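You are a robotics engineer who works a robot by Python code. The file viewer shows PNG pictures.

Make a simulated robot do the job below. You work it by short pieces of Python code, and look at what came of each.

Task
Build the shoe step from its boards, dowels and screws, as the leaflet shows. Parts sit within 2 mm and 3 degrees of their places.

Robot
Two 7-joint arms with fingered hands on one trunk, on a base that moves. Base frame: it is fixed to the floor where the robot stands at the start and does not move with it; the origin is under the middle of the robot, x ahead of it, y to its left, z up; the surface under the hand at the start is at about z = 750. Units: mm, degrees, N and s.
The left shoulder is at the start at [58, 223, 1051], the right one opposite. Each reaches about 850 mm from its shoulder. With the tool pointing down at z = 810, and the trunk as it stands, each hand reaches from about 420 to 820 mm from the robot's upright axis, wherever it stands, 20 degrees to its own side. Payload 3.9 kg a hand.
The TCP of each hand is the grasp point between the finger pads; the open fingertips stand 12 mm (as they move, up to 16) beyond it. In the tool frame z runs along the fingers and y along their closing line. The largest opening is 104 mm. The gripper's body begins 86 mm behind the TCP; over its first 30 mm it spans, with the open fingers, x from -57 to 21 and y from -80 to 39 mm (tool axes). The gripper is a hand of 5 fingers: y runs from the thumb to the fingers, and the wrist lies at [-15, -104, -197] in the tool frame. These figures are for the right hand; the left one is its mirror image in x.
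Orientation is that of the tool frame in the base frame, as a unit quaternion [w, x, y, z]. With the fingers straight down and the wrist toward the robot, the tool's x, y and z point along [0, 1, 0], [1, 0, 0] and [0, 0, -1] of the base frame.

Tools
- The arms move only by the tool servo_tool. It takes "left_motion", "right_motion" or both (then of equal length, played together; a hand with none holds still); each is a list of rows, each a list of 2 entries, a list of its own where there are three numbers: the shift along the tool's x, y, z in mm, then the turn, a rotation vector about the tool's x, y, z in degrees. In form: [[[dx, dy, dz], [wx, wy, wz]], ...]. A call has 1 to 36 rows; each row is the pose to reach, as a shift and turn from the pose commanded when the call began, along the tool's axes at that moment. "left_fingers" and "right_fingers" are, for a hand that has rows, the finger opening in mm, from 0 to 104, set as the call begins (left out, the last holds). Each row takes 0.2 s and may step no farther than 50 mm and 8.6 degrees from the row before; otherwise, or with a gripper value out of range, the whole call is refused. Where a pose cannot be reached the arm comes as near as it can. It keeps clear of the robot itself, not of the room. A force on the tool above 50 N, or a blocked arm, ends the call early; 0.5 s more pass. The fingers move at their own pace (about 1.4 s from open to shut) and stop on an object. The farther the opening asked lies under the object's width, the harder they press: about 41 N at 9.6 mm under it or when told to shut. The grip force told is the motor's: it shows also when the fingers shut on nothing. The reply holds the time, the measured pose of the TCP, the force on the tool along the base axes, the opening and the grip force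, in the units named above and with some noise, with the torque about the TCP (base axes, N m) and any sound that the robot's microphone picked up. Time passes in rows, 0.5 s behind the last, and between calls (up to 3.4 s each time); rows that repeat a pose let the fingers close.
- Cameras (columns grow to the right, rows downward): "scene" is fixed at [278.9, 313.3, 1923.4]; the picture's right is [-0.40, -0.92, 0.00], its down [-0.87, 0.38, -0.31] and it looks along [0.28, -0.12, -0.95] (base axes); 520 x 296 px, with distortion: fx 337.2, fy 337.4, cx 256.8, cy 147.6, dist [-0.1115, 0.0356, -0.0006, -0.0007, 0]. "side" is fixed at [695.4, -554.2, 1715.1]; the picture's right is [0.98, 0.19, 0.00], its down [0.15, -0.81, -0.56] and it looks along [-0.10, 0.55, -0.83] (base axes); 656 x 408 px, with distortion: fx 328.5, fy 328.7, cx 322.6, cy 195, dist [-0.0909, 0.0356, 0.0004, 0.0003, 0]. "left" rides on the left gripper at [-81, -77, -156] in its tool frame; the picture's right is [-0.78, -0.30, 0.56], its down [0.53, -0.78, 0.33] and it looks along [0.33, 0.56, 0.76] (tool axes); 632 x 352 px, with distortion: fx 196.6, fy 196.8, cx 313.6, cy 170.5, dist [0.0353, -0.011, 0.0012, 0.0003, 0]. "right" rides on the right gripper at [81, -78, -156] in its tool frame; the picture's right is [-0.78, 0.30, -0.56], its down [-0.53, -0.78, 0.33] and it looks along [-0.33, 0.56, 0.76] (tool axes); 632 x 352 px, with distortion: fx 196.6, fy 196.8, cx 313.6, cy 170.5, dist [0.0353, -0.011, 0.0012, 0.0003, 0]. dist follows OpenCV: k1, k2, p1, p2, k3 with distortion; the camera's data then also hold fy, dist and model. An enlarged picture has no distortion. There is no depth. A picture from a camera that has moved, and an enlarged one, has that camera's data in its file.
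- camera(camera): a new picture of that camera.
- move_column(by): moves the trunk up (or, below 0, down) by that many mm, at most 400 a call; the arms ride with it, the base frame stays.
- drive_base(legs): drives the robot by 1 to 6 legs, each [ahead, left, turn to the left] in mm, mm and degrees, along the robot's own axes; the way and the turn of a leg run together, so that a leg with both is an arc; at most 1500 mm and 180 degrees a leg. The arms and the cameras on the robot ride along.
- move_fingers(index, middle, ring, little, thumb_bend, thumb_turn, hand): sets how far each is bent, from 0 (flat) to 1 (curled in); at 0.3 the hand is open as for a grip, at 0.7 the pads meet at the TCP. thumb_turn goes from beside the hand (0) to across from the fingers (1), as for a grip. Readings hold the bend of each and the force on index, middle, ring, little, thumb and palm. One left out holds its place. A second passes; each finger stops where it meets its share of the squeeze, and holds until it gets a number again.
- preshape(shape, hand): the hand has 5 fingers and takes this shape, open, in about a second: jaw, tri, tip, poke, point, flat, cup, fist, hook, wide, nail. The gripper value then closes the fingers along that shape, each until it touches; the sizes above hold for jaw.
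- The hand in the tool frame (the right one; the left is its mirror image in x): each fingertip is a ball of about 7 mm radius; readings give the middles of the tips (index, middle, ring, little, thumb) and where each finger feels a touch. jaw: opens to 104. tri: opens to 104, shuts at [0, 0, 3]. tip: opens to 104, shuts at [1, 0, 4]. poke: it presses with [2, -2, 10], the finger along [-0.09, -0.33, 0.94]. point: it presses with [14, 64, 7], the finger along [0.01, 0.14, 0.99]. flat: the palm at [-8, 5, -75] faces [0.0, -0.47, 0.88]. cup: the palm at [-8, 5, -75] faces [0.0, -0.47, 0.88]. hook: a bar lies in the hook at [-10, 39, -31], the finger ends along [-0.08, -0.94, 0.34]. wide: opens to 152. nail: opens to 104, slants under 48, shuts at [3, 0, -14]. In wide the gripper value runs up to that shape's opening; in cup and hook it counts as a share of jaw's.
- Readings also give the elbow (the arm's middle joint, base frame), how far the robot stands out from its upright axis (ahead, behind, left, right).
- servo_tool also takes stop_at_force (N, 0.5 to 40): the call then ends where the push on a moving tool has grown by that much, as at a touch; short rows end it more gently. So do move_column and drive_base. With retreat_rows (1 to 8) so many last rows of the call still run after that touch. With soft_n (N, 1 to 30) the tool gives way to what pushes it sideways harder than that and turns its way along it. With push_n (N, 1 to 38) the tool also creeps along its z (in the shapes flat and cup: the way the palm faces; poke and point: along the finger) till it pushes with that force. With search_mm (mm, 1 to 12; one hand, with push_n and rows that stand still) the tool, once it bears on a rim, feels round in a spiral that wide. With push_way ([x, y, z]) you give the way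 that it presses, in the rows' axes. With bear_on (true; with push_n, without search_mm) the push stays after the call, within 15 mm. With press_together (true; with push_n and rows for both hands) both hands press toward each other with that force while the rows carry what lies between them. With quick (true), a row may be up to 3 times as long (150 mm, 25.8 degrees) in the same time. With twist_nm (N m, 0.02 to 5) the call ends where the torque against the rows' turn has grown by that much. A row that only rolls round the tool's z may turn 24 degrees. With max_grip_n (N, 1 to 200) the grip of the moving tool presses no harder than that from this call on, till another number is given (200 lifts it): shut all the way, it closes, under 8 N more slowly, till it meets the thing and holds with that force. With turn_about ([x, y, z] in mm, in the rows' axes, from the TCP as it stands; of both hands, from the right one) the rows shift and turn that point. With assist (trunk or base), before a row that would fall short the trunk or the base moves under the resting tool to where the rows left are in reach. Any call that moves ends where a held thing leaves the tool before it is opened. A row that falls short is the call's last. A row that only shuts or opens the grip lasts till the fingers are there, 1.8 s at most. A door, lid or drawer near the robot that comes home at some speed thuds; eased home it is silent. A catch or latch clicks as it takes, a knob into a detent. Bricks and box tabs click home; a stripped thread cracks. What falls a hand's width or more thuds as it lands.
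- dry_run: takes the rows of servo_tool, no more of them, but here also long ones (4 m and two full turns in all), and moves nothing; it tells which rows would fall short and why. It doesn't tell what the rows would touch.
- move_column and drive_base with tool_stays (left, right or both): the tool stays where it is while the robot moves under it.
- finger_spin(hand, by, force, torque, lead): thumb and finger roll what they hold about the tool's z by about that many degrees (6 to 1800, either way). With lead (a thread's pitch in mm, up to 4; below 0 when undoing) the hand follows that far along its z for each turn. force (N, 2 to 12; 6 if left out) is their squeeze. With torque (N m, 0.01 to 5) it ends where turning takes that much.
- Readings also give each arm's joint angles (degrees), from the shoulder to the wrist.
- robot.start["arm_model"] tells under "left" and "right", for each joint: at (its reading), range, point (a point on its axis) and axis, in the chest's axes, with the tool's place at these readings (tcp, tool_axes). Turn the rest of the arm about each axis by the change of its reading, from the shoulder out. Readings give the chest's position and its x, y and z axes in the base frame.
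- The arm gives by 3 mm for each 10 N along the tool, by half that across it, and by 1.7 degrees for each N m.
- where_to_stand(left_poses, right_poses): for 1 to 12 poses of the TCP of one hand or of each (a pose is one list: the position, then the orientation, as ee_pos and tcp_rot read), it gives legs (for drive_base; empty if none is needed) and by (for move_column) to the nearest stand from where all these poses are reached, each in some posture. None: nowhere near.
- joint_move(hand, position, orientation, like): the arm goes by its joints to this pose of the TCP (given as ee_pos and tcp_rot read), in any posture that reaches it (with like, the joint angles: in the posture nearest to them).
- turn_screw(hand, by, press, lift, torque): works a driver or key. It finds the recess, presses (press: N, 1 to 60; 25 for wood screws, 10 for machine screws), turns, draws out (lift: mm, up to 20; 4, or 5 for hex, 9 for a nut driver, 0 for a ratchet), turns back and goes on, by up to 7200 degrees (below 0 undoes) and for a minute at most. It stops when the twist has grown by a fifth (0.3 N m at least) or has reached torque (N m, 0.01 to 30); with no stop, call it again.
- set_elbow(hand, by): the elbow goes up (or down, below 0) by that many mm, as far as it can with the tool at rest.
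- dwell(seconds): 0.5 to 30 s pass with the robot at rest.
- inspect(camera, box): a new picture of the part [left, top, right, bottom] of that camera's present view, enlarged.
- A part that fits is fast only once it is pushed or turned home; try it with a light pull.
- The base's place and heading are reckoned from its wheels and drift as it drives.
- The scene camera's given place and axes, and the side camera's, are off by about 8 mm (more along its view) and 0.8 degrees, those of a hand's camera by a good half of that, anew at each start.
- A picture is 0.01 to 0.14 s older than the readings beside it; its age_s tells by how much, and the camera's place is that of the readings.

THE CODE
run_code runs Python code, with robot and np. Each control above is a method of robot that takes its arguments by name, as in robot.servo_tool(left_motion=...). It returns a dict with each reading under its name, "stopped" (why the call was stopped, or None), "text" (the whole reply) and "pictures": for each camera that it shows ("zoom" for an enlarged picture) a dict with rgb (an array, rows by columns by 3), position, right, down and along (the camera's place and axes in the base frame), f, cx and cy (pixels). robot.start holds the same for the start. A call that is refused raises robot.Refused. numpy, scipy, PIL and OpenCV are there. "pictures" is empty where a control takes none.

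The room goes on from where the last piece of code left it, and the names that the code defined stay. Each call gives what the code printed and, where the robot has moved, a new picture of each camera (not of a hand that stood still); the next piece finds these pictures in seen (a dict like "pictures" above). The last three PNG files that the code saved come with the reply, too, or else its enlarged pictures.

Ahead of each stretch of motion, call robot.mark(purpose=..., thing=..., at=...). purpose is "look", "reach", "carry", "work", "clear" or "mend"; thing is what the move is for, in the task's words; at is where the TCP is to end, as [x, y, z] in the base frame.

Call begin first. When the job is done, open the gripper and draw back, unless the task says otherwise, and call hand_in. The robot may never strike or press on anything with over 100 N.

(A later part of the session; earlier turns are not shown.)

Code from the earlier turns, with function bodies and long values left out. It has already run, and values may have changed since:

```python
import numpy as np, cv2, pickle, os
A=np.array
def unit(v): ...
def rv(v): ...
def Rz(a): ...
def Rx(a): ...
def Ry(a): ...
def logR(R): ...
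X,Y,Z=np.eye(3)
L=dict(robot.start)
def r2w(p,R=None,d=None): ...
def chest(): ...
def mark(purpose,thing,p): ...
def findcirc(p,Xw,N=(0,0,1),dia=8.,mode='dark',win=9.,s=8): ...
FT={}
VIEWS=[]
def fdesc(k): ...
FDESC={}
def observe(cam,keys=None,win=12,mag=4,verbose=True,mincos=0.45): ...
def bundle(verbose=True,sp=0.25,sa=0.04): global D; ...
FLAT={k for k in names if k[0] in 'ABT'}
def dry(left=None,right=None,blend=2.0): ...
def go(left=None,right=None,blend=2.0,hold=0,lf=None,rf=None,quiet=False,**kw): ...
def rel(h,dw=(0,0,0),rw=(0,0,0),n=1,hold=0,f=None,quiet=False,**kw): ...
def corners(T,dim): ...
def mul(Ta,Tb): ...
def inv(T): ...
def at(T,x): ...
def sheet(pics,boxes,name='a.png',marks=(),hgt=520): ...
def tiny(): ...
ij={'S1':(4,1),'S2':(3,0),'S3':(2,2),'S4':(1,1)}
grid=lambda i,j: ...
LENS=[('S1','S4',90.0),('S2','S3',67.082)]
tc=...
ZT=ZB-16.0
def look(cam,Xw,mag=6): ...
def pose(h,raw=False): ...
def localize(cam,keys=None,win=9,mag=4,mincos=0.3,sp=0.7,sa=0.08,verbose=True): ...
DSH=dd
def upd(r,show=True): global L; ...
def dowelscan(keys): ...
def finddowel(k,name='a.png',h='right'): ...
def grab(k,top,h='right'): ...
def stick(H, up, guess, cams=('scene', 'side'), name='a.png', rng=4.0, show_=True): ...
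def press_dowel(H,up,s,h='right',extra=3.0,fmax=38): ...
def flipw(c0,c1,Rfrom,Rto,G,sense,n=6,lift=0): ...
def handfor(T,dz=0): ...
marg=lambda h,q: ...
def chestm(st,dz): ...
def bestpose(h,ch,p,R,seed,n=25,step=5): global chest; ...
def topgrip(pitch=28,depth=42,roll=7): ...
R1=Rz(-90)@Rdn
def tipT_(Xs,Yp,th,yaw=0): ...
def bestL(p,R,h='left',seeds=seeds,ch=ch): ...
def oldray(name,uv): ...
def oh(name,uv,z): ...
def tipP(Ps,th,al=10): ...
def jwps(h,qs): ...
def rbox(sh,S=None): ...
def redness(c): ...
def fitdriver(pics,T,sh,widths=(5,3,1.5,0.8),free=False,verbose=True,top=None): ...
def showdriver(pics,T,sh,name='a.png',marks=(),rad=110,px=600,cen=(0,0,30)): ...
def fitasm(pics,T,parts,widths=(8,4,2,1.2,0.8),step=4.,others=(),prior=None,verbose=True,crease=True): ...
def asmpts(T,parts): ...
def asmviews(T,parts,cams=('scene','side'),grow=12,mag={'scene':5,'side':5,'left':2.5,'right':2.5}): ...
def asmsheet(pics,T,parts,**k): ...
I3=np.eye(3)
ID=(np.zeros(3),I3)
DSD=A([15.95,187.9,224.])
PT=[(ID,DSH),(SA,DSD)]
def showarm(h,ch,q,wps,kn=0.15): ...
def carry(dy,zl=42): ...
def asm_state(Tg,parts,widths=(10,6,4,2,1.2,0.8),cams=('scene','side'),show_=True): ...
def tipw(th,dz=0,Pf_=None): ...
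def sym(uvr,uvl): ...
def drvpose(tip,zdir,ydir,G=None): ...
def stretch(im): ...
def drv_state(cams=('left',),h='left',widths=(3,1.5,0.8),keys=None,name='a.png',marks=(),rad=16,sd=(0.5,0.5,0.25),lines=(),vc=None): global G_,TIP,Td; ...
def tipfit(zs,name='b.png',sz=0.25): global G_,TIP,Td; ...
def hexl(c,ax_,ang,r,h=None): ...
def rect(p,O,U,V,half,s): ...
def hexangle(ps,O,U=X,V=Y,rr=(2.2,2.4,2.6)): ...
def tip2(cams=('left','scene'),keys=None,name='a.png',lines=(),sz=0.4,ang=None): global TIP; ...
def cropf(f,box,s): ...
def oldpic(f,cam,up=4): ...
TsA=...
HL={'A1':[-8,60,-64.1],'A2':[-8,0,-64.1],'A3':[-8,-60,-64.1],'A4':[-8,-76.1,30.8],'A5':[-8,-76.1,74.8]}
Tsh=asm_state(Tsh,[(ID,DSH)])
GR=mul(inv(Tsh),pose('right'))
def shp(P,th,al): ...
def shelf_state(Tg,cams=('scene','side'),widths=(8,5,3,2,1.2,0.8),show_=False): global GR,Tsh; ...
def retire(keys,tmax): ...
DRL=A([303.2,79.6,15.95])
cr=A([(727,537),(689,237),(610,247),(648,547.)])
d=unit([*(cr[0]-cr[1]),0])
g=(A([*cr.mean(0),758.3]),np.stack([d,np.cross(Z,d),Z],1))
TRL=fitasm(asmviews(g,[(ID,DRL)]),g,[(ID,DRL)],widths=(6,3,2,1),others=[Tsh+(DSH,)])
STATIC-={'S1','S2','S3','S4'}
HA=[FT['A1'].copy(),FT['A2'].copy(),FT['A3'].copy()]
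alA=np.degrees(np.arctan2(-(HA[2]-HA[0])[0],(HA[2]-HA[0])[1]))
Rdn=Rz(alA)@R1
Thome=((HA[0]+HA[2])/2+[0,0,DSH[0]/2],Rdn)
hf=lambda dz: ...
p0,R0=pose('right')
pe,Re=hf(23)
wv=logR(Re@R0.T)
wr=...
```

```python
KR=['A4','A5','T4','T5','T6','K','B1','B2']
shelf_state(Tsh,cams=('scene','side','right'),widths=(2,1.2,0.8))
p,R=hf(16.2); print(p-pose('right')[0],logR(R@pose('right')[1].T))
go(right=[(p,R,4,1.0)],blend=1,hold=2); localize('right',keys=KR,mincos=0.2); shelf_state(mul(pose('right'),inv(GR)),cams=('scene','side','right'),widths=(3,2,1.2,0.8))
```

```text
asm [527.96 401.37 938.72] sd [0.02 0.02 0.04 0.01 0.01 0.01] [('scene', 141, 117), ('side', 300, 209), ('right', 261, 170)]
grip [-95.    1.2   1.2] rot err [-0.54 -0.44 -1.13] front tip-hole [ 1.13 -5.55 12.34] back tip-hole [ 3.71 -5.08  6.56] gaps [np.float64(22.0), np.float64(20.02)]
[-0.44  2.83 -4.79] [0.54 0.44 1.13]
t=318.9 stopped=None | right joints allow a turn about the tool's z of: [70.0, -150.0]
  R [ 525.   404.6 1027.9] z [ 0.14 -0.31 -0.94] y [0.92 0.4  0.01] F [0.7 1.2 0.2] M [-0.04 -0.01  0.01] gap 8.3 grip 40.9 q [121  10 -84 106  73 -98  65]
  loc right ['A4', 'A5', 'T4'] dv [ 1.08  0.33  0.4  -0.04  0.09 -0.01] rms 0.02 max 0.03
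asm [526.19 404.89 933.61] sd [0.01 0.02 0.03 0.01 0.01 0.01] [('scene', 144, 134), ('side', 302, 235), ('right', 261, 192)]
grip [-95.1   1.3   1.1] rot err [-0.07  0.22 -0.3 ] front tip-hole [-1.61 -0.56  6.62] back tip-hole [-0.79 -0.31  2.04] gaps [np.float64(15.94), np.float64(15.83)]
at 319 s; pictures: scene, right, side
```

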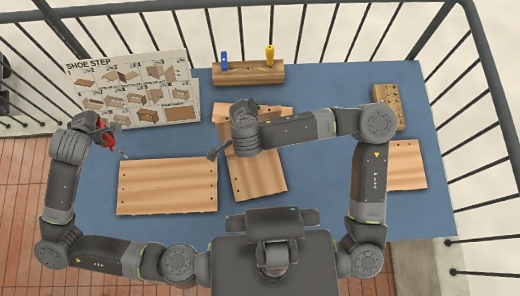

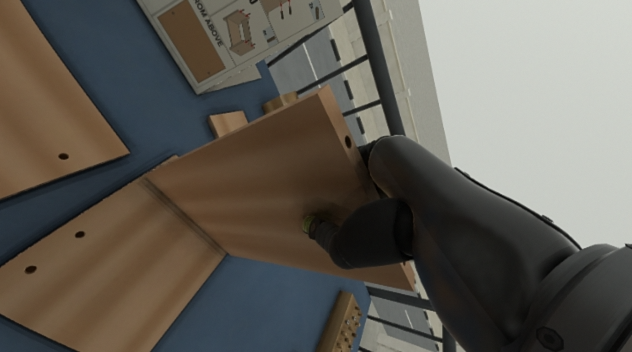

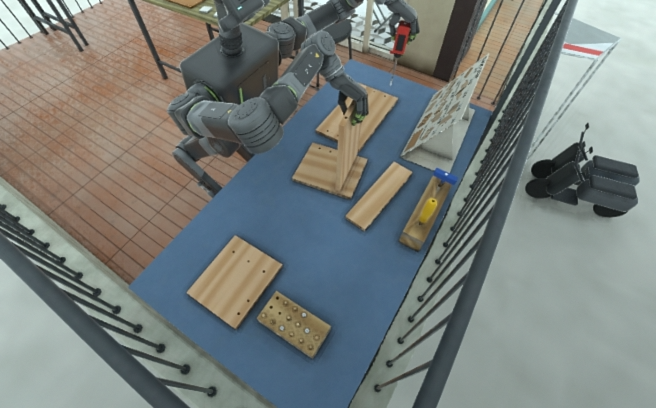

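```python
p,R=pose('right')
rows=[[[float(v) for v in R.T@A([1.1,0.4,dz])],[float(v) for v in R.T@A([0,0,0.35])]] for dz in (-0.3,-1.2,-3,-5,-7,-9,-11,-13,-15,-17,-19)]
upd(robot.servo_tool(right_motion=rows,stop_at_force=14))
localize('right',keys=KR,mincos=0.2); shelf_state(mul(pose('right'),inv(GR)),cams=('scene','side','right'),widths=(4,2,1.2,0.8))
for k in ('A4','A5'):
    f=findcirc(look('side',FT[k],6),FT[k],dia=8.1,win=9); print(k,None if f is None else (f[1]-FT[k]).round(2))
```

```text
t=321.7 stopped=None | right joints allow a turn about the tool's z of: [80.0, -150.0]
  L [ 492.9  817.1 1072.6] z [ 0.  0. -1.] y [0.94 0.34 0.01] F [ 0.3 -0.7 -3.3] M [-0.    0.03  0.02] gap 26.7 grip 40.9 q [  85   81  -34  112   76 -104   40]
  R [ 525.6  404.9 1017. ] z [ 0.15 -0.31 -0.94] y [0.92 0.4  0.01] F [-2.2 -1.5 11.7] M [-0.02 -0.02 -0.07] gap 8.1 grip 41.2 q [120  10 -85 107  71 -98  66]
  loc right ['A4', 'A5', 'T4'] dv [ 2.42  0.32  0.48  0.5   0.08 -0.26] rms 0.12 max 0.21
asm [527.8  405.52 925.83] sd [0.02 0.02 0.05 0.01 0.01 0.02] [('scene', 145, 80), ('side', 290, 70), ('right', 248, 141)]
grip [-93.2   0.5  -0. ] rot err [0.21 0.19 0.36] front tip-hole [ 0.77  0.97 -1.44] back tip-hole [ 0.22  1.   -5.46] gaps [np.float64(7.72), np.float64(8.5)]
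A4 [-0.57  0.91  0.  ]
A5 [-0.85  1.1   0.  ]
at 322 s; pictures: scene, right, side
```

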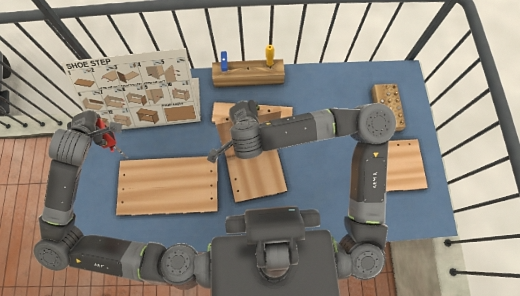

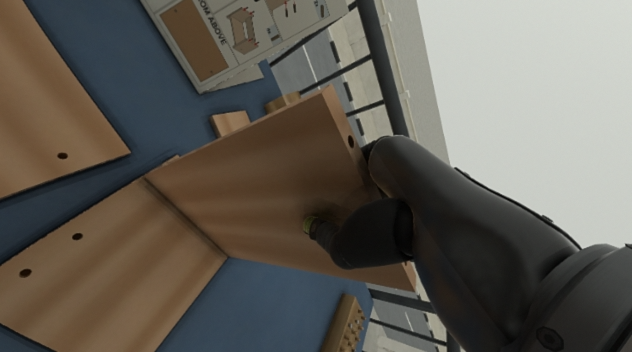

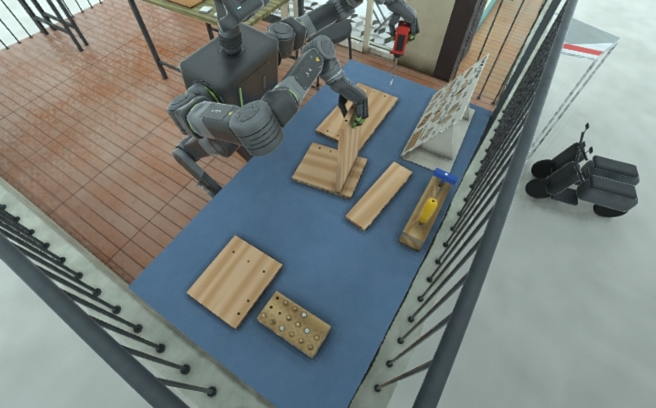

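```python
STATIC-={'A1','A2','A3','A4','A5'}; KR=['T4','T5','T6','T3','K','B1','B2','B3']
mark('work','shelf',hf(0)[0])
p,R=pose('right'); way=[float(v) for v in R.T@(-Z)]
rel('right',n=1,hold=12,push_n=38,push_way=way); print(L['right_finger forces'])
def joint_state(cams=('scene','side'),widths=(6,4,2,1.2,0.8),show_=False):
    global Tsh,TsA,GR
    pics=asmviews(Tsh,PT,cams); Tsh=fitasm(pics,mul(pose('right'),inv(GR)) if HELD else Tsh,[(ID,DSH)],widths=widths,others=[TsA+(DSD,)])
    TsA=fitasm(pics,TsA,[(ID,DSD)],widths=widths[1:],others=[Tsh+(DSH,)])
    if HELD: GR=mul(inv(Tsh),pose('right'))
    e=mul(inv(TsA),Tsh); print('grip',GR[0].round(1),'shelf in side',e[0].round(2),logR(e[1]).round(2),'gaps front/back',[round(-7.98-at(e,[DSH[0]/2,b,0])[0],2) for b in (94,-94)])
    sheet(pics,[(Tsh,DSH),(TsA,DSD)]) if show_ else tiny()
HELD=True; joint_state(widths=(8,5,3,2,1.2,0.8),show_=True)
```

```text
t=324.7 stopped=None | right joints allow a turn about the tool's z of: [80.0, -160.0]
  R [ 524.1  405.9 1004.3] z [ 0.16 -0.29 -0.94] y [0.92 0.4  0.03] F [-2.5 -4.8 34.7] M [ 0.47  0.2  -0.04] gap 8.5 grip 41.6 q [118  10 -86 109  69 -97  68]
[22.5, 12.2, 4.8, 0.0, 44.4, 14.5]
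asm [526.25 405.69 920.04] sd [0.02 0.02 0.06 0.01 0.01 0.01] [('scene', 144, 131), ('side', 303, 224)]
asm [462.97 395.94 758.35] sd [0.01 0.02 0.03 0.02 0.02 0.01] [('scene', 176, 170), ('side', 285, 251)]
grip [-84.2  -0.8   2.2] shelf in side [-161.82    0.09  -63.7 ] [ 0.    0.07 -0.1 ] gaps front/back [np.float64(2.08), np.float64(2.42)]
at 325 s; pictures: scene, right, side, a.png
```

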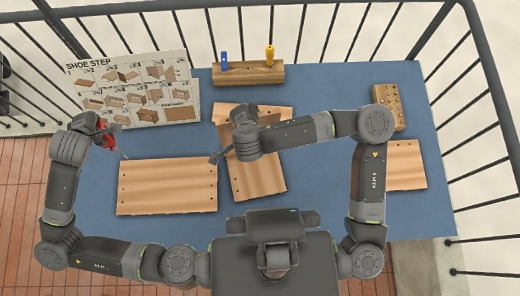

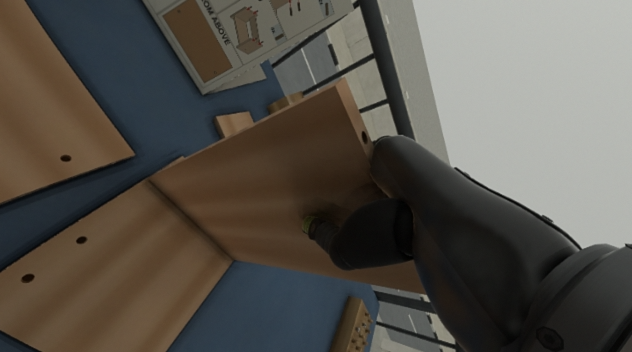

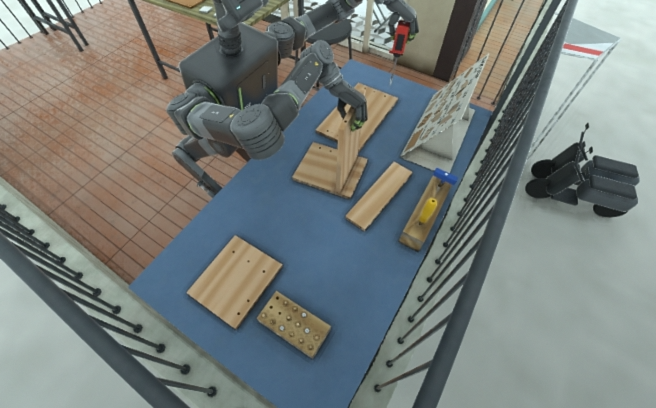

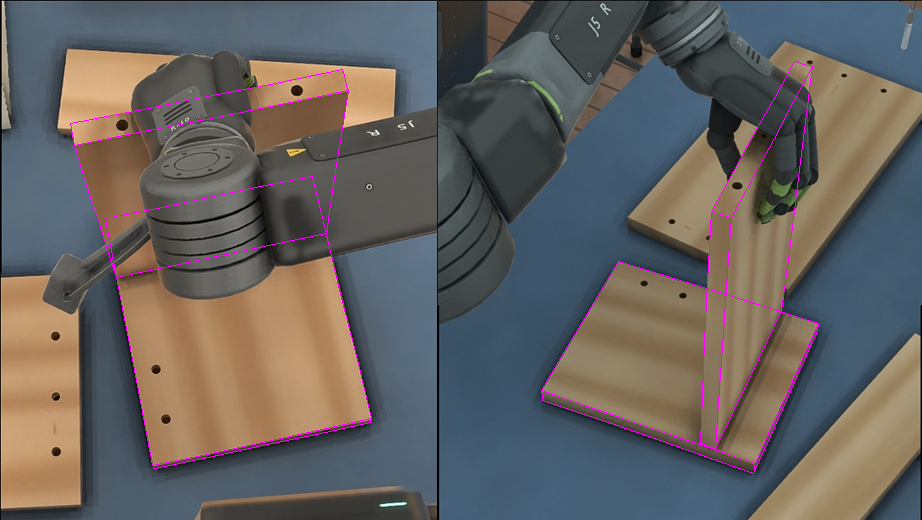

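```python
rel('right',[0,0,-8],n=3,hold=3); print(L['right_finger forces']); joint_state(widths=(3,2,1.2,0.8))
```

```text
t=325.9 stopped=None | right joints allow a turn about the tool's z of: [80.0, -160.0]
  R [ 524.4  407.1 1002.3] z [ 0.16 -0.28 -0.95] y [0.91 0.4  0.04] F [-1.8 -4.4 46.7] M [ 0.42  0.33 -0.14] gap 8.5 grip 41.0 q [117  10 -86 109  68 -97  68]
[23.2, 12.2, 4.9, 0.0, 46.1, 19.1]
asm [526.37 406.08 919.03] sd [0.02 0.02 0.06 0.01 0.01 0.01] [('scene', 137, 135), ('side', 253, 180)]
asm [462.93 395.93 758.38] sd [0.01 0.02 0.04 0.02 0.03 0.01] [('scene', 176, 170), ('side', 283, 249)]
grip [-83.3  -1.4   1.9] shelf in side [-160.79   -0.22  -63.9 ] [0.04 0.04 0.01] gaps front/back [np.float64(1.24), np.float64(1.2)]
at 326 s; pictures: scene, side
```

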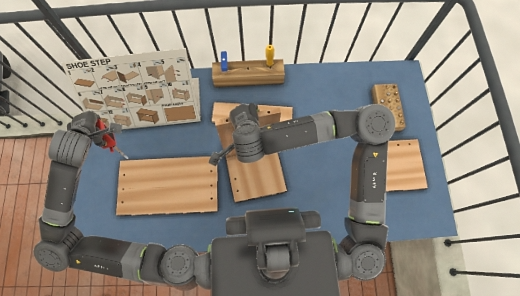

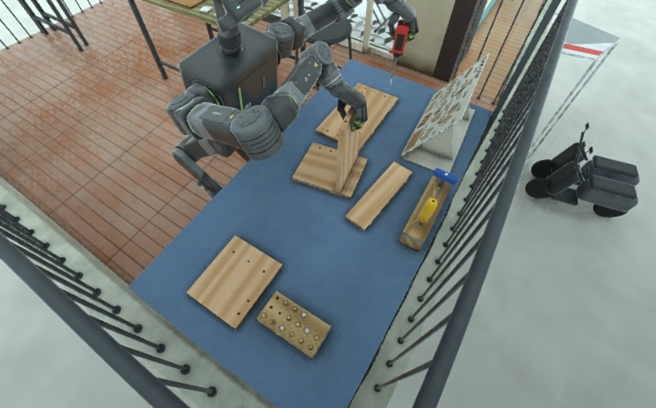

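```python
rel('right',[0,0,28],n=3,hold=1); joint_state(widths=(3,2,1.2,0.8))
SA=(A([160.8,0,64.0]),I3); PT=[(ID,DSH),(SA,DSD)]
alT=logR(Tsh[1]@R1.T)[2]; AF=168.8
def tipP(Ps,th,al): R=Rz(al)@Rx(th)@R1; return A([Ps[0],Ps[1],ZT])-R@A([AF,93.85,0]),R
Pf=at(Tsh,[AF,93.85,0]); print(alT,Pf); u=Rz(alT)@-Y
def tipw(th,dz=0,sl=0): p,R=mul(tipP(Pf+u*sl,th,alT),GR); return p+[0,0,dz],R
w1=[tipw(th,3,sl)+(20,4.5) for th,sl in ((5,3),(12,6),(20,8),(30,8),(40,8),(50,8))]
w2=[tipw(th,2,8)+(20,4.5) for th in (60,70,80,90)]
print([w[0].round().tolist() for w in w1+w2]); r=dry(right=w1+w2)
showarm('right',chest(),L['right_joint angles'],[pose('right')]+[w[:2] for w in w1+w2],kn=0.03); tiny()
```

```text
t=326.8 stopped=None | right joints allow a turn about the tool's z of: [80.0, -160.0]
  R [ 525.   406.4 1004.1] z [ 0.15 -0.3  -0.94] y [0.91 0.41 0.01] F [-1.7 -0.8 -1.4] M [0.15 0.   0.07] gap 8.3 grip 41.4 q [118  10 -85 109  70 -97  66]
asm [526.49 406.   918.84] sd [0.02 0.02 0.05 0.01 0.01 0.01] [('scene', 135, 130), ('side', 256, 186)]
asm [462.96 395.93 758.34] sd [0.01 0.02 0.04 0.02 0.03 0.01] [('scene', 178, 168), ('side', 277, 240)]
grip [-85.3  -0.7   1.6] shelf in side [-160.62   -0.18  -64.01] [0.04 0.   0.01] gaps front/back [np.float64(1.08), np.float64(1.04)]
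9.112548551489784 [540.82 313.44 749.94]
[[529.0, 381.0, 1014.0], [534.0, 346.0, 1021.0], [540.0, 307.0, 1024.0], [548.0, 261.0, 1020.0], [555.0, 216.0, 1008.0], [562.0, 173.0, 988.0], [568.0, 135.0, 960.0], [573.0, 101.0, 927.0], [578.0, 74.0, 889.0], [581.0, 54.0, 846.0]]
rows 24 every row is in reach
right fingertips at the last pose, as now bent (base frame): [[574.0, -160.0, 854.0], [574.0, -165.0, 841.0], [572.0, -175.0, 824.0], [572.0, -192.0, 816.0], [550.0, -156.0, 848.0]]
   [ 525.  406. 1004.] [123  10 -90 109  73 -92  68] marg 23 elbow [ 432.  108. 1206.] wrist [ 407.  410. 1194.] rail 393
   [ 529.  381. 1014.] [123  17 -88 113  74 -89  68] marg 26 elbow [ 426.   66. 1202.] wrist [ 413.  369. 1205.] rail 390
   [ 534.  346. 1021.] [121  28 -86 118  74 -84  66] marg 26 elbow [ 412.    9. 1187.] wrist [ 422.  311. 1211.] rail 363
   [ 540.  307. 1024.] [118  40 -84 121  75 -77  63] marg 23 elbow [ 386.  -50. 1161.] wrist [ 432.  246. 1210.] rail 299
   [ 548.  261. 1020.] [112  54 -80 123  78 -67  56] marg 21 elbow [ 342. -108. 1124.] wrist [ 445.  168. 1195.] rail 231
   [ 555.  216. 1008.] [105  66 -78 122  85 -56  47] marg 22 elbow [ 289. -147. 1092.] wrist [ 457.   94. 1168.] rail 184
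   [562. 173. 988.] [ 97  75 -77 119  98 -44  32] marg 25 elbow [ 242. -169. 1072.] wrist [ 468.   25. 1127.] rail 157
   [568. 135. 960.] [ 87  81 -76 112 120 -35   9] marg 32 elbow [ 210. -178. 1061.] wrist [ 477.  -35. 1075.] rail 146
   [573. 101. 927.] [ 74  82 -73 104 148 -34 -19] marg 16 elbow [ 200. -179. 1049.] wrist [ 486.  -85. 1013.] rail 142
   [578.  74. 889.] [ 41  77 -45  93 160 -42 -32] marg 4 elbow [ 199. -173. 1003.] wrist [ 492. -125.  944.] rail 145
   [581.  54. 846.] [ 26  65 -28  81 159 -54 -34] marg 5 elbow [ 201. -151.  936.] wrist [ 496. -151.  869.] rail 184
  worst 0.0
at 327 s; pictures: scene, left, side
```

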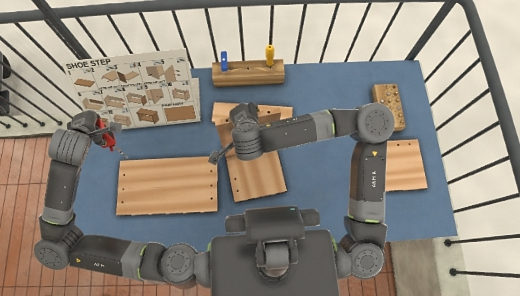

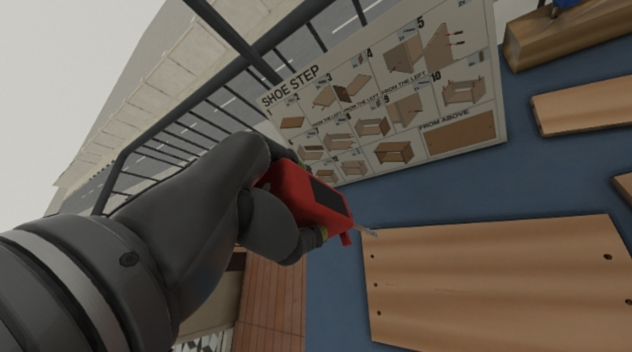

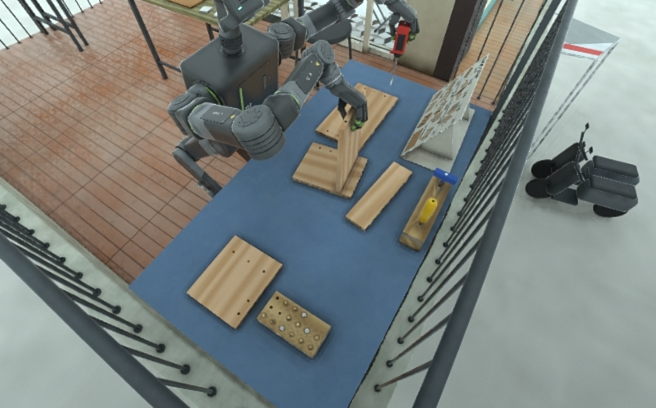

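```python
w2=[tipw(th,dz,9)+(v,4.5) for th,dz,v in ((60,2.5,20),(70,2.5,20),(80,2.5,20),(87,2,16),(90,0,7))]
mark('carry','shelf with left side',w2[-1][0]); go(right=w1+w2,blend=1.5,hold=1)
Tg=tipP(Pf+u*9,90,alT); Tsh=asm_state(Tg,PT,widths=(14,10,6,4,2,1.2,0.8)); GR=mul(inv(Tsh),pose('right')); TsA=mul(Tsh,SA)
print('rot',logR(Tsh[1]@Tg[1].T).round(2),'z',np.sort(asmpts(Tsh,PT)[:,2])[:8].round(1),'elbow',r2w(L['right_elbow']).round(),L['right_finger forces'])
pics=asmviews(Tsh,PT); Ts1=fitasm(pics,Tsh,[(ID,DSH)],widths=(2,1.2,0.8),others=[TsA+(DSD,)]); TsA=fitasm(pics,TsA,[(ID,DSD)],widths=(2,1.2,0.8),others=[Tsh+(DSH,)]); e=mul(inv(Ts1),TsA); print('side rel shelf',e[0].round(2),logR(e[1]).round(2),GR[0].round(1))
```

```text
t=330.8 stopped=stopped in row 18 (right hand): the force on the tool passed its limit at 52 N (the readings are from after the stop); the commanded pose is now the measured one | right joints allow a turn about the tool's z of: [190.0, -160.0] | stops so far: 1, the hardest at 52 N | stopped in row 18 (right hand): the force on the tool passed its limit at 52 N (the readings are from after the stop); the commanded pose is now the measured one
  R [575.7 114.2 988.5] z [ 0.05  0.7  -0.71] y [0.92 0.24 0.31] F [-0.9 -0.8  0.6] M [-0.25 -0.35  0.04] gap 7.1 grip 40.7 q [ 77  83 -64 110 127 -36   2]
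asm [580.54 143.31 844.9 ] sd [0.06 0.08 0.18 0.04 0.04 0.03] [('scene', 221, 66), ('side', 131, 34)]
rot [-1.8  -2.8   4.29] z [737.3 737.9 744.8 745.4 746.2 746.8 757.  757.6] elbow [ 199. -183. 1056.] [26.4, 11.0, 0.1, 0.1, 37.5, 8.5]
asm [580.87 141.76 844.93] sd [0.08 0.23 0.23 0.11 0.05 0.06] [('scene', 106, 30), ('side', 42, 13)]
asm [482.   284.44 836.27] sd [0.08 0.05 0.13 0.04 0.06 0.04] [('scene', 130, 47), ('side', 98, 24)]
side rel shelf [162.01   0.53  62.94] [ 1.   -0.38  0.48] [ -33.  -142.8    5.7]
at 331 s; hardest force stop 52 N; pictures: scene, right, side, a.png
```

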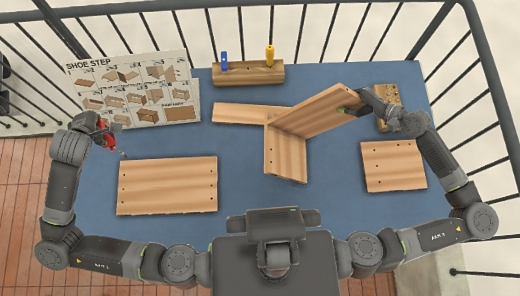

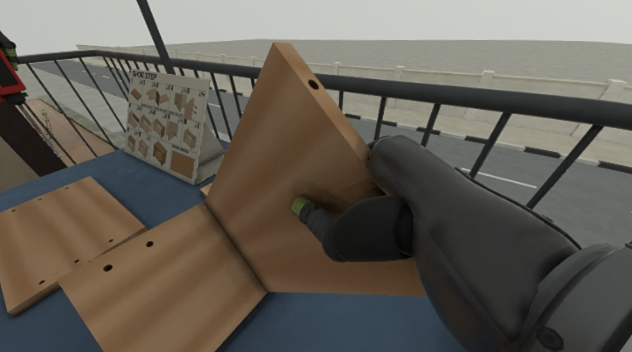

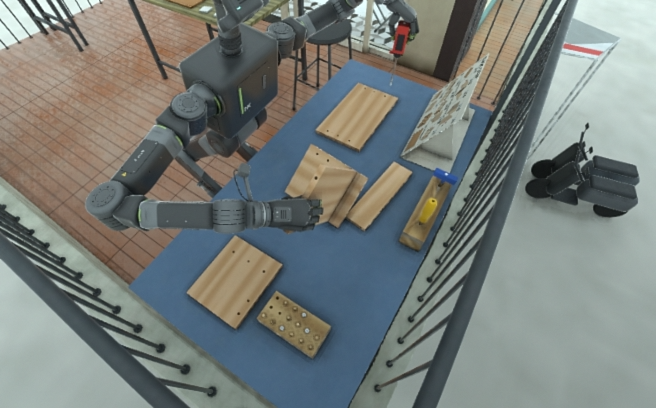

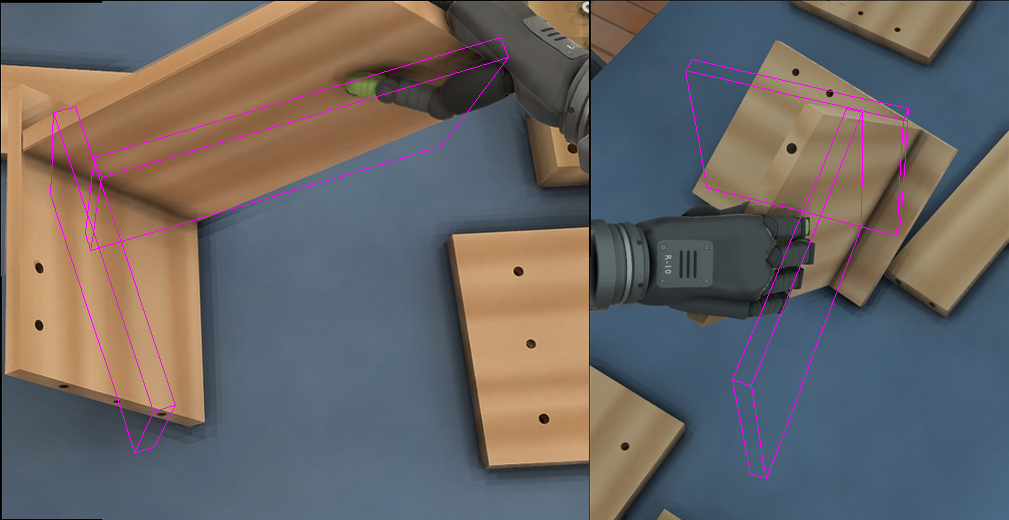

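```python
best=None
pics=asmviews(tipP([555,235],42,-4),PT,grow=35)
for P_,th,al_ in (([555,235],42,-4),([555,225],38,-6),([560,240],46,-3),([550,215],35,-7)):
    T_=fitasm(pics,tipP(P_,th,al_),PT,widths=(25,16,10,6,3,2,1.2),verbose=False); print(FITQ,T_[0].round(1))
    if best is None or FITQ>best[0]: best=(FITQ,T_)
Tsh=best[1]; TsA=mul(Tsh,SA); GR=mul(inv(Tsh),pose('right'))
def tipstate(T):
    R=T[1]@R1.T; al=np.degrees(np.arctan2(R[1,0],R[0,0])); th=np.degrees(np.arctan2(R[2,1],R[2,2])); roll=np.degrees(np.arcsin(-R[2,0]))
    print('alpha %.1f theta %.1f roll %.1f'%(al,th,roll),'foot',at(T,[AF,93.85,0]).round(1),'ends',at(T,[[AF,93.85,-48],[AF,93.85,176]]).round(1).tolist()); return al,th
al_,th_=tipstate(Tsh); print('grip',GR[0].round(1),GR[1].round(2),L['right_finger forces'],L['right_touch'])
Ts1=fitasm(pics,Tsh,[(ID,DSH)],widths=(2,1.2,0.8),others=[TsA+(DSD,)]); Ta1=fitasm(pics,TsA,[(ID,DSD)],widths=(3,2,1.2,0.8),others=[Tsh+(DSH,)]); e=mul(inv(Ts1),Ta1); print('side rel shelf',e[0].round(2),logR(e[1]).round(2))
asmsheet(pics,Tsh,PT)
```

```text
309 [564.9 181.9 957.5]
311 [565.  183.  955.8]
832 [574.9 173.3 941.7]
309 [565.  183.  955.8]
alpha -4.1 theta 40.1 roll 4.5 foot [562.6 211.1 752.7] ends [[610.3, 207.6, 748.8], [387.6, 223.8, 766.6]]
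grip [-74.   14.8  -1.3] [[-0.05 -0.09  0.99]
 [-0.87 -0.48 -0.08]
 [ 0.48 -0.87 -0.06]] [26.4, 11.0, 0.1, 0.1, 37.5, 8.5] [[7.0, 13.6, 4.1], [-8.7, 3.6, 2.7], None, None, [18.2, 2.6, -2.3]]
asm [574.93 173.26 941.67] sd [0.01 0.02 0.03 0.01 0.01 0.01] [('scene', 268, 256), ('side', 243, 237)]
asm [509.02 281.7  824.28] sd [0.02 0.02 0.04 0.02 0.02 0.01] [('scene', 259, 235), ('side', 216, 186)]
side rel shelf [160.57  -0.09  64.05] [-0.04  0.21  0.31]
at 331 s; pictures: a.png
```

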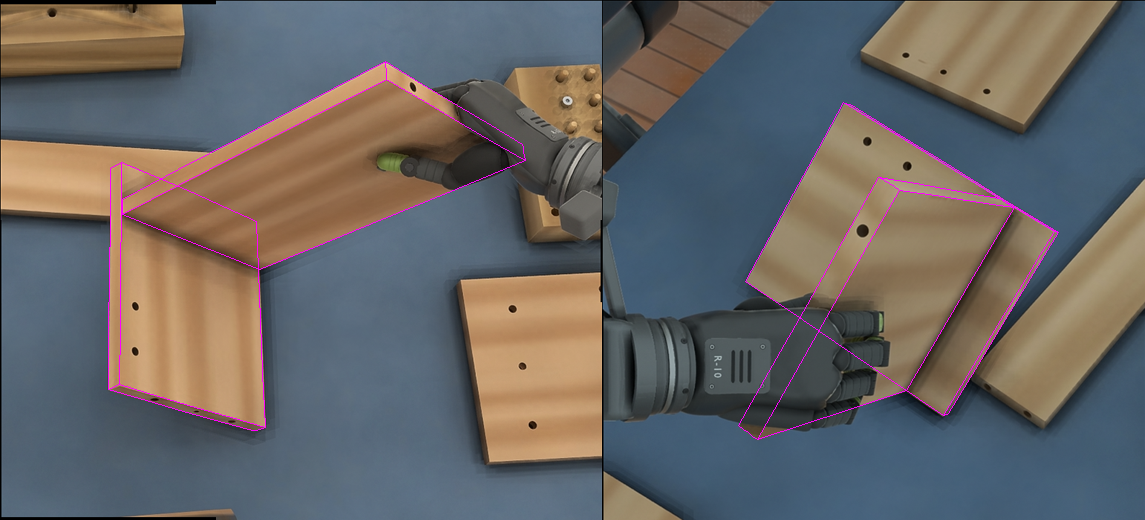

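```python
p0,R0=pose('right'); Rup=Rz(-2)@R1@GR[1]; wv=logR(Rup@R0.T); print(wv,Rup[:,2])
wr=[(A(p_),rv(wv*f)@R0,v,4.5) for p_,f,v in (([573,117,1003.],.17,10),([563,124,1016.],.45,12),([550,132,1019.],.75,12),([541,137,1010.],.95,10),([541,137,995.],1,6))]
r=dry(right=wr)
if 'every row' in r['text']:
    mark('mend','shelf with left side',wr[-1][0]); go(right=wr,blend=1.5,hold=1); print(L['right_finger forces'],L['right_touch'])
    Tg=mul(pose('right'),inv(GR)); pics=asmviews(Tg,PT,grow=35); best=None
    for da in (0,-8,8):
        pr=pose('right')[0]; g=(pr+Rz(da)@(Tg[0]-pr),Rz(da)@Tg[1]); T_=fitasm(pics,g,PT,widths=(25,16,10,6,3,2,1.2),verbose=False); print(FITQ,T_[0].round(1))
        if best is None or FITQ>best[0]: best=(FITQ,T_)
    Tsh=best[1]; GR=mul(inv(Tsh),pose('right')); tipstate(Tsh); print(GR[0].round(1),GR[1].round(2)); asmsheet(pics,Tsh,PT)
```

```text
[-40.21  -2.17   3.55] [ 0.06  0.08 -0.99]
rows 14 every row is in reach
right fingertips at the last pose, as now bent (base frame): [[569.0, -62.0, 988.0], [562.0, -79.0, 987.0], [559.0, -95.0, 990.0], [565.0, -111.0, 1001.0], [548.0, -49.0, 993.0]]
t=334.0 stopped=None | right joints allow a turn about the tool's z of: [160.0, -190.0] | stops so far: 1, the hardest at 52 N
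  R [ 538.7  135.3 1000.6] z [ 0.05  0.09 -0.99] y [0.89 0.45 0.09] F [-2.4 -5.4  9.6] M [ 0.42 -0.01  0.1 ] gap 6.3 grip 41.2 q [ 97  71 -65 122  86 -71  29]
[32.0, 4.8, 0.1, 0.0, 37.8, 5.5] [[6.0, 13.1, 4.3], [-6.6, 0.6, 2.6], None, None, [17.3, 2.8, -3.1]]
777 [540.3 145.1 924.3]
777 [540.3 145.1 924.3]
777 [540.3 145.1 924.3]
alpha -17.6 theta -3.3 roll 0.0 foot [508.8  46.6 761.2] ends [[554.5, 32.0, 761.2], [341.1, 100.2, 761.2]]
[-75.6  14.1  -1.5] [[-0.1  -0.13  0.99]
 [-0.7  -0.69 -0.16]
 [ 0.7  -0.71 -0.02]]
at 334 s; pictures: scene, right, side, a.png
```

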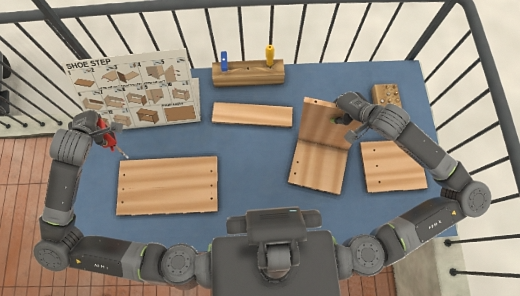

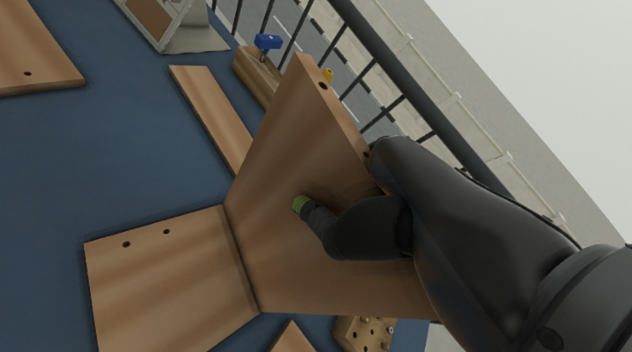

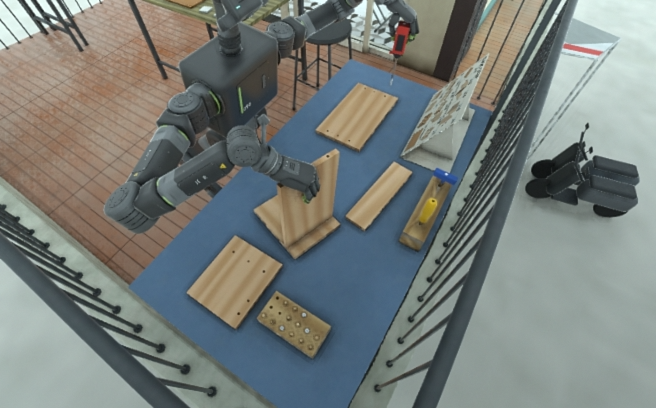

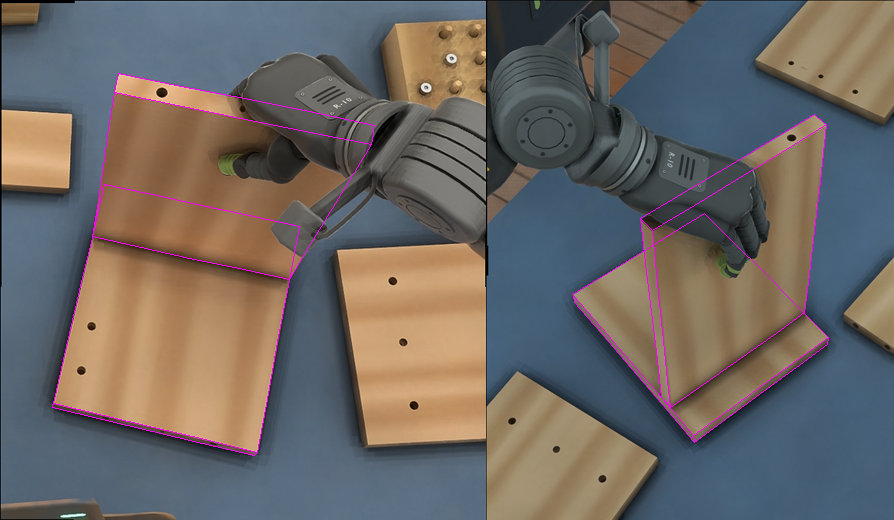

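```python
p0,R0=pose('right'); Pb=at(Tsh,[AF,-93.85,0]); Q=rv(-3.3*Tsh[1][:,2]); Tfl=(Pb+Q@(Tsh[0]-Pb),Q@Tsh[1]); tipstate(Tfl)
pf=Pb+Q@(p0-Pb)+[1.5,3,4]; print(pf-p0)
go(right=[(pf,Q@R0,6,2)],blend=1,quiet=True)
u_,s_,vt=np.linalg.svd(A([[.45,.04,.89],[-.86,-.21,.45],[.20,-.97,-.06]])); GN=(A([-89.5,-1.5,0.]),u_@vt)
pn,Rn=mul(Tfl,GN); p1,R1_=pose('right'); wv=logR(Rn@R1_.T); print(pn,wv)
wr=[(p1+[0,0,1],R1_,0.4),(p1+[0,0,14],rv(wv*.15)@R1_,8,6),(pn+[0,0,12],rv(wv*.9)@R1_,10,7),(pn+[0,0,6],Rn,6,5)]
r=dry(right=wr)
if 'every row' in r['text']:
    go(right=wr,rf=52,blend=1.5); print(L['right_finger forces'])
    Tsh=asm_state(Tfl,PT); tipstate(Tsh); e=mul(inv(Tsh),pose('right')); print(e[0].round(1),logR(e[1]@GN[1].T).round(1))
```

```text
alpha -17.6 theta 0.0 roll -0.0 foot [508.7  46.3 750.4] ends [[554.4, 31.7, 750.4], [341.0, 99.9, 750.4]]
[ -2.84 -10.57  -1.81]
[ 537.69  137.07 1008.7 ] [-34.56   3.13 -32.62]
rows 13 every row is in reach
right fingertips at the last pose, as now bent (base frame): [[565.0, -72.0, 1002.0], [551.0, -77.0, 1011.0], [544.0, -89.0, 1021.0], [546.0, -98.0, 1038.0], [559.0, -48.0, 1001.0]]
t=340.9 stopped=None | right joints allow a turn about the tool's z of: [110.0, -170.0] | stops so far: 1, the hardest at 52 N
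  R [ 537.3  139.1 1009.4] z [-0.08 -0.46 -0.89] y [ 0.99 -0.1  -0.04] F [0.4 0.1 3.9] M [ 0.2  -0.15 -0.05] gap 52.4 grip 0.1 q [ 119   43  -90  120   70 -112   65]
[0.1, 0.0, 0.0, 0.0, 0.0, 4.1]
asm [538.96 136.46 918.94] sd [0.01 0.02 0.04 0.01 0.01 0.01] [('scene', 333, 284), ('side', 467, 420)]
alpha -17.1 theta 0.3 roll 0.0 foot [511.4  47.6 749.7] ends [[557.2, 33.4, 749.7], [343.2, 99.7, 749.8]]
[-90.4  -2.5   2.4] [0.6 0.1 0.7]
at 341 s; pictures: scene, right, side, a.png
```

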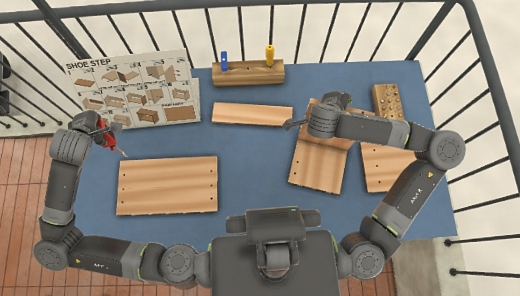

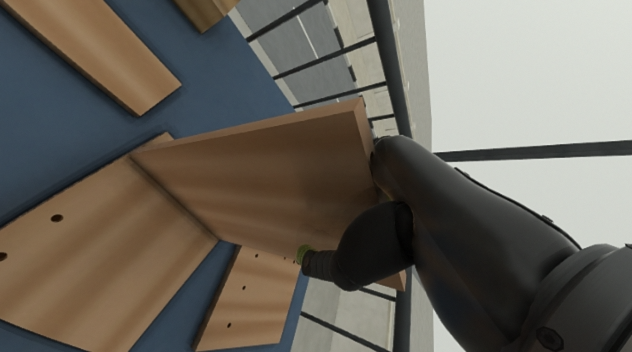

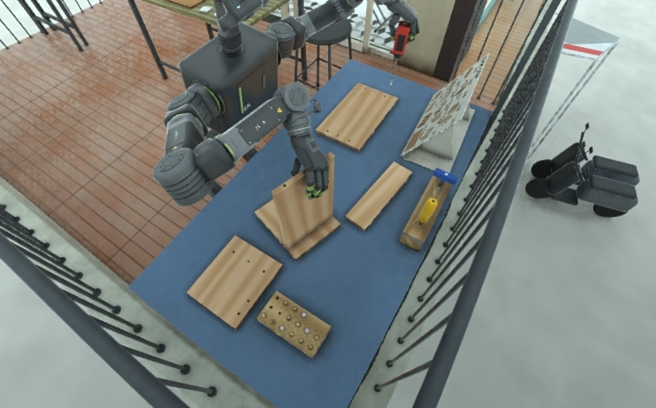

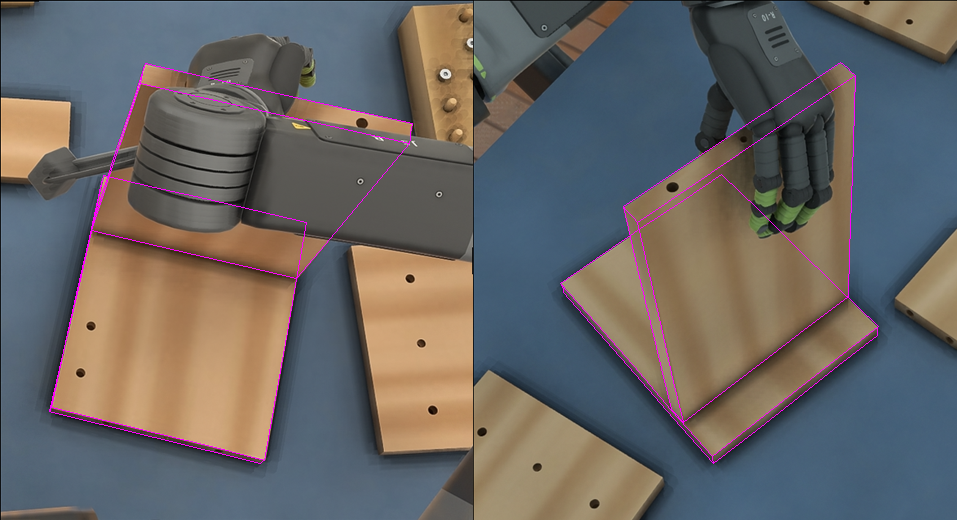

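```python
rel('right',[1.8,-0.6,2.0],f=0,hold=1,max_grip_n=200); print(L['right_finger forces'],L['right_touch'])
GR=mul(inv(Tsh),pose('right')); p0,R0=pose('right'); tc=L['right_touch']
pe=A([522,402,1048.]); Re=Rz(17.1)@R0
wr=[(p0+[0,2,24],Rz(1)@R0,9,4),(A([530,200,1048.]),Rz(8)@R0,22,4),(pe,Re,26,4)]
r=dry(right=wr)
if 'every row' in r['text'] and tc[0] and tc[4] and abs(tc[4][0])<6:
    mark('carry','shelf with left side',[545,402,1009]); go(right=wr,blend=2,hold=2); print(L['right_finger forces'],L['right_touch'])
    pr=pose('right')[0]; g=mul(pose('right'),inv(GR)); g=(pr+Ry(-4.5)@(g[0]-pr),Ry(-4.5)@g[1])
    Tsh=asm_state(g,PT,widths=(16,10,6,4,2,1.2,0.8)); GRh=mul(inv(Tsh),pose('right')); tipstate(Tsh); print(GRh[0].round(1),GRh[1].round(2),corners(mul(Tsh,SA),DSD)[4:].round(1))
```

```text
t=341.8 stopped=None | right joints allow a turn about the tool's z of: [110.0, -170.0] | stops so far: 1, the hardest at 52 N
  R [ 538.7  138.7 1009.5] z [-0.08 -0.46 -0.89] y [ 0.99 -0.1  -0.04] F [-0.2  0.2  0.9] M [ 0.09 -0.01 -0.04] gap 37.3 grip 0.1 q [ 120   43  -91  120   71 -111   65]
Traceback (most recent call last):
  File "code153", line 1, in <module>
    rel('right',[1.8,-0.6,2.0],f=0,hold=1,max_grip_n=200); print(L['right_finger forces'],L['right_touch'])
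                                                                                          ~^^^^^^^^^^^^^^^
KeyError: 'right_touch'
at 342 s; pictures: scene, right, side
```

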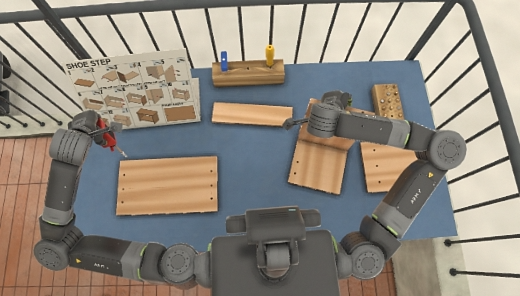

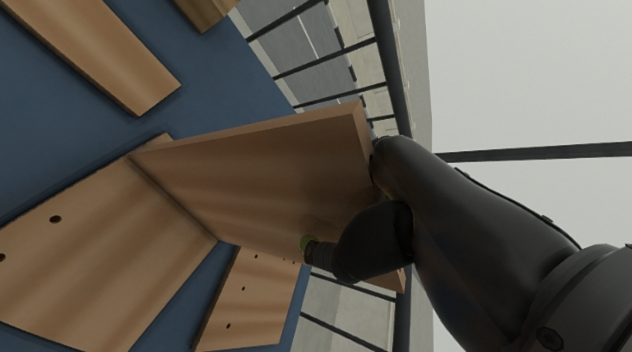

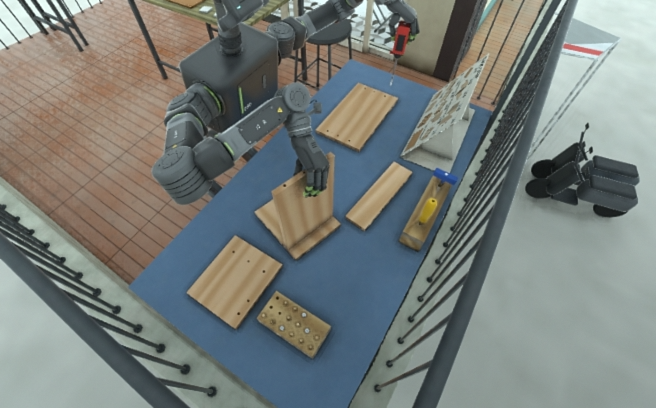

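```python
upd(robot.dwell(seconds=0.5)); print(L['right_finger forces'],L.get('right_touch'))
Tsh=asm_state(Tsh,PT,widths=(4,2,1.2,0.8),show_=False)
GR=mul(inv(Tsh),pose('right')); p0,R0=pose('right'); tc=L.get('right_touch')
pe=A([522,402,1048.]); Re=Rz(17.1)@R0
wr=[(p0+[0,2,24],Rz(1)@R0,9,4),(A([530,200,1048.]),Rz(8)@R0,22,4),(pe,Re,26,4)]
r=dry(right=wr)
if 'every row' in r['text'] and tc and tc[0] and tc[4] and abs(tc[4][0])<6:
    mark('carry','shelf with left side',[545,402,1009]); go(right=wr,blend=2,hold=2); print(L['right_finger forces'],L.get('right_touch'))
    pr=pose('right')[0]; g=mul(pose('right'),inv(GR)); g=(pr+Ry(-4.5)@(g[0]-pr),Ry(-4.5)@g[1])
    Tsh=asm_state(g,PT,widths=(16,10,6,4,2,1.2,0.8)); GRh=mul(inv(Tsh),pose('right')); tipstate(Tsh); print(GRh[0].round(1),GRh[1].round(2),corners(mul(Tsh,SA),DSD)[4:].round(1))
```

```text
t=343.2 stopped=None | stops so far: 1, the hardest at 52 N
  L [ 493.9  815.  1071.4] z [ 0.01  0.   -1.  ] y [0.94 0.34 0.01] F [ 0.   0.  -2.8] M [-0.02  0.02 -0.03] gap 26.3 grip 40.9 q [  84   81  -34  112   76 -104   40]
  R [ 538.6  137.7 1010.2] z [-0.09 -0.46 -0.88] y [ 0.99 -0.1  -0.04] F [-1.9 -0.2  1. ] M [ 0.09  0.04 -0.12] gap 12.2 grip 40.7 q [ 120   43  -91  120   71 -111   65]
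[12.7, 4.9, 0.7, 0.0, 20.1, 2.5] [[6.9, 9.4, 2.9], [-9.6, 5.6, 3.2], [-26.5, 1.6, -0.1], None, [0.0, -9.6, 3.2]]
asm [538.81 136.45 918.89] sd [0.01 0.02 0.03 0.01 0.01 0.01] [('scene', 329, 260), ('side', 459, 418)]
rows 16 every row is in reach
right fingertips at the last pose, as now bent (base frame): [[646.0, 187.0, 1041.0], [641.0, 172.0, 1050.0], [637.0, 159.0, 1061.0], [636.0, 152.0, 1078.0], [619.0, 187.0, 1047.0]]
t=347.7 stopped=None | right joints allow a turn about the tool's z of: [40.0, -130.0] | stops so far: 1, the hardest at 52 N
  R [ 522.8  401.7 1047.4] z [ 0.05 -0.47 -0.88] y [ 0.98  0.19 -0.04] F [  0.3  -0.1 -11.1] M [-0.04 -0.24  0.02] gap 7.0 grip 41.0 q [ 134    1  -95   96   86 -100   69]
[23.2, 11.1, 5.6, 0.0, 40.7, 0.1] [[8.8, 7.8, 4.0], [-10.9, 4.7, 2.4], [-26.2, 2.6, 0.5], None, [1.3, -9.2, 2.4]]
asm [531.78 399.07 955.41] sd [0.03 0.04 0.05 0.01 0.01 0.01] [('scene', 162, 78), ('side', 529, 383)]
alpha -0.2 theta -1.7 roll -5.9 foot [548.3 300.2 790.3] ends [[596.1, 300.0, 795.3], [373.3, 301.3, 772.1]]
[-92.4   0.1  -0.5] [[ 0.42  0.14  0.9 ]
 [-0.87 -0.2   0.44]
 [ 0.24 -0.97  0.04]] [[597.8 487.7 789.9]
 [375.  489.1 766.7]
 [596.1 299.9 795.3]
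 [373.3 301.2 772.1]]
at 348 s; pictures: scene, right, side, a.png
```

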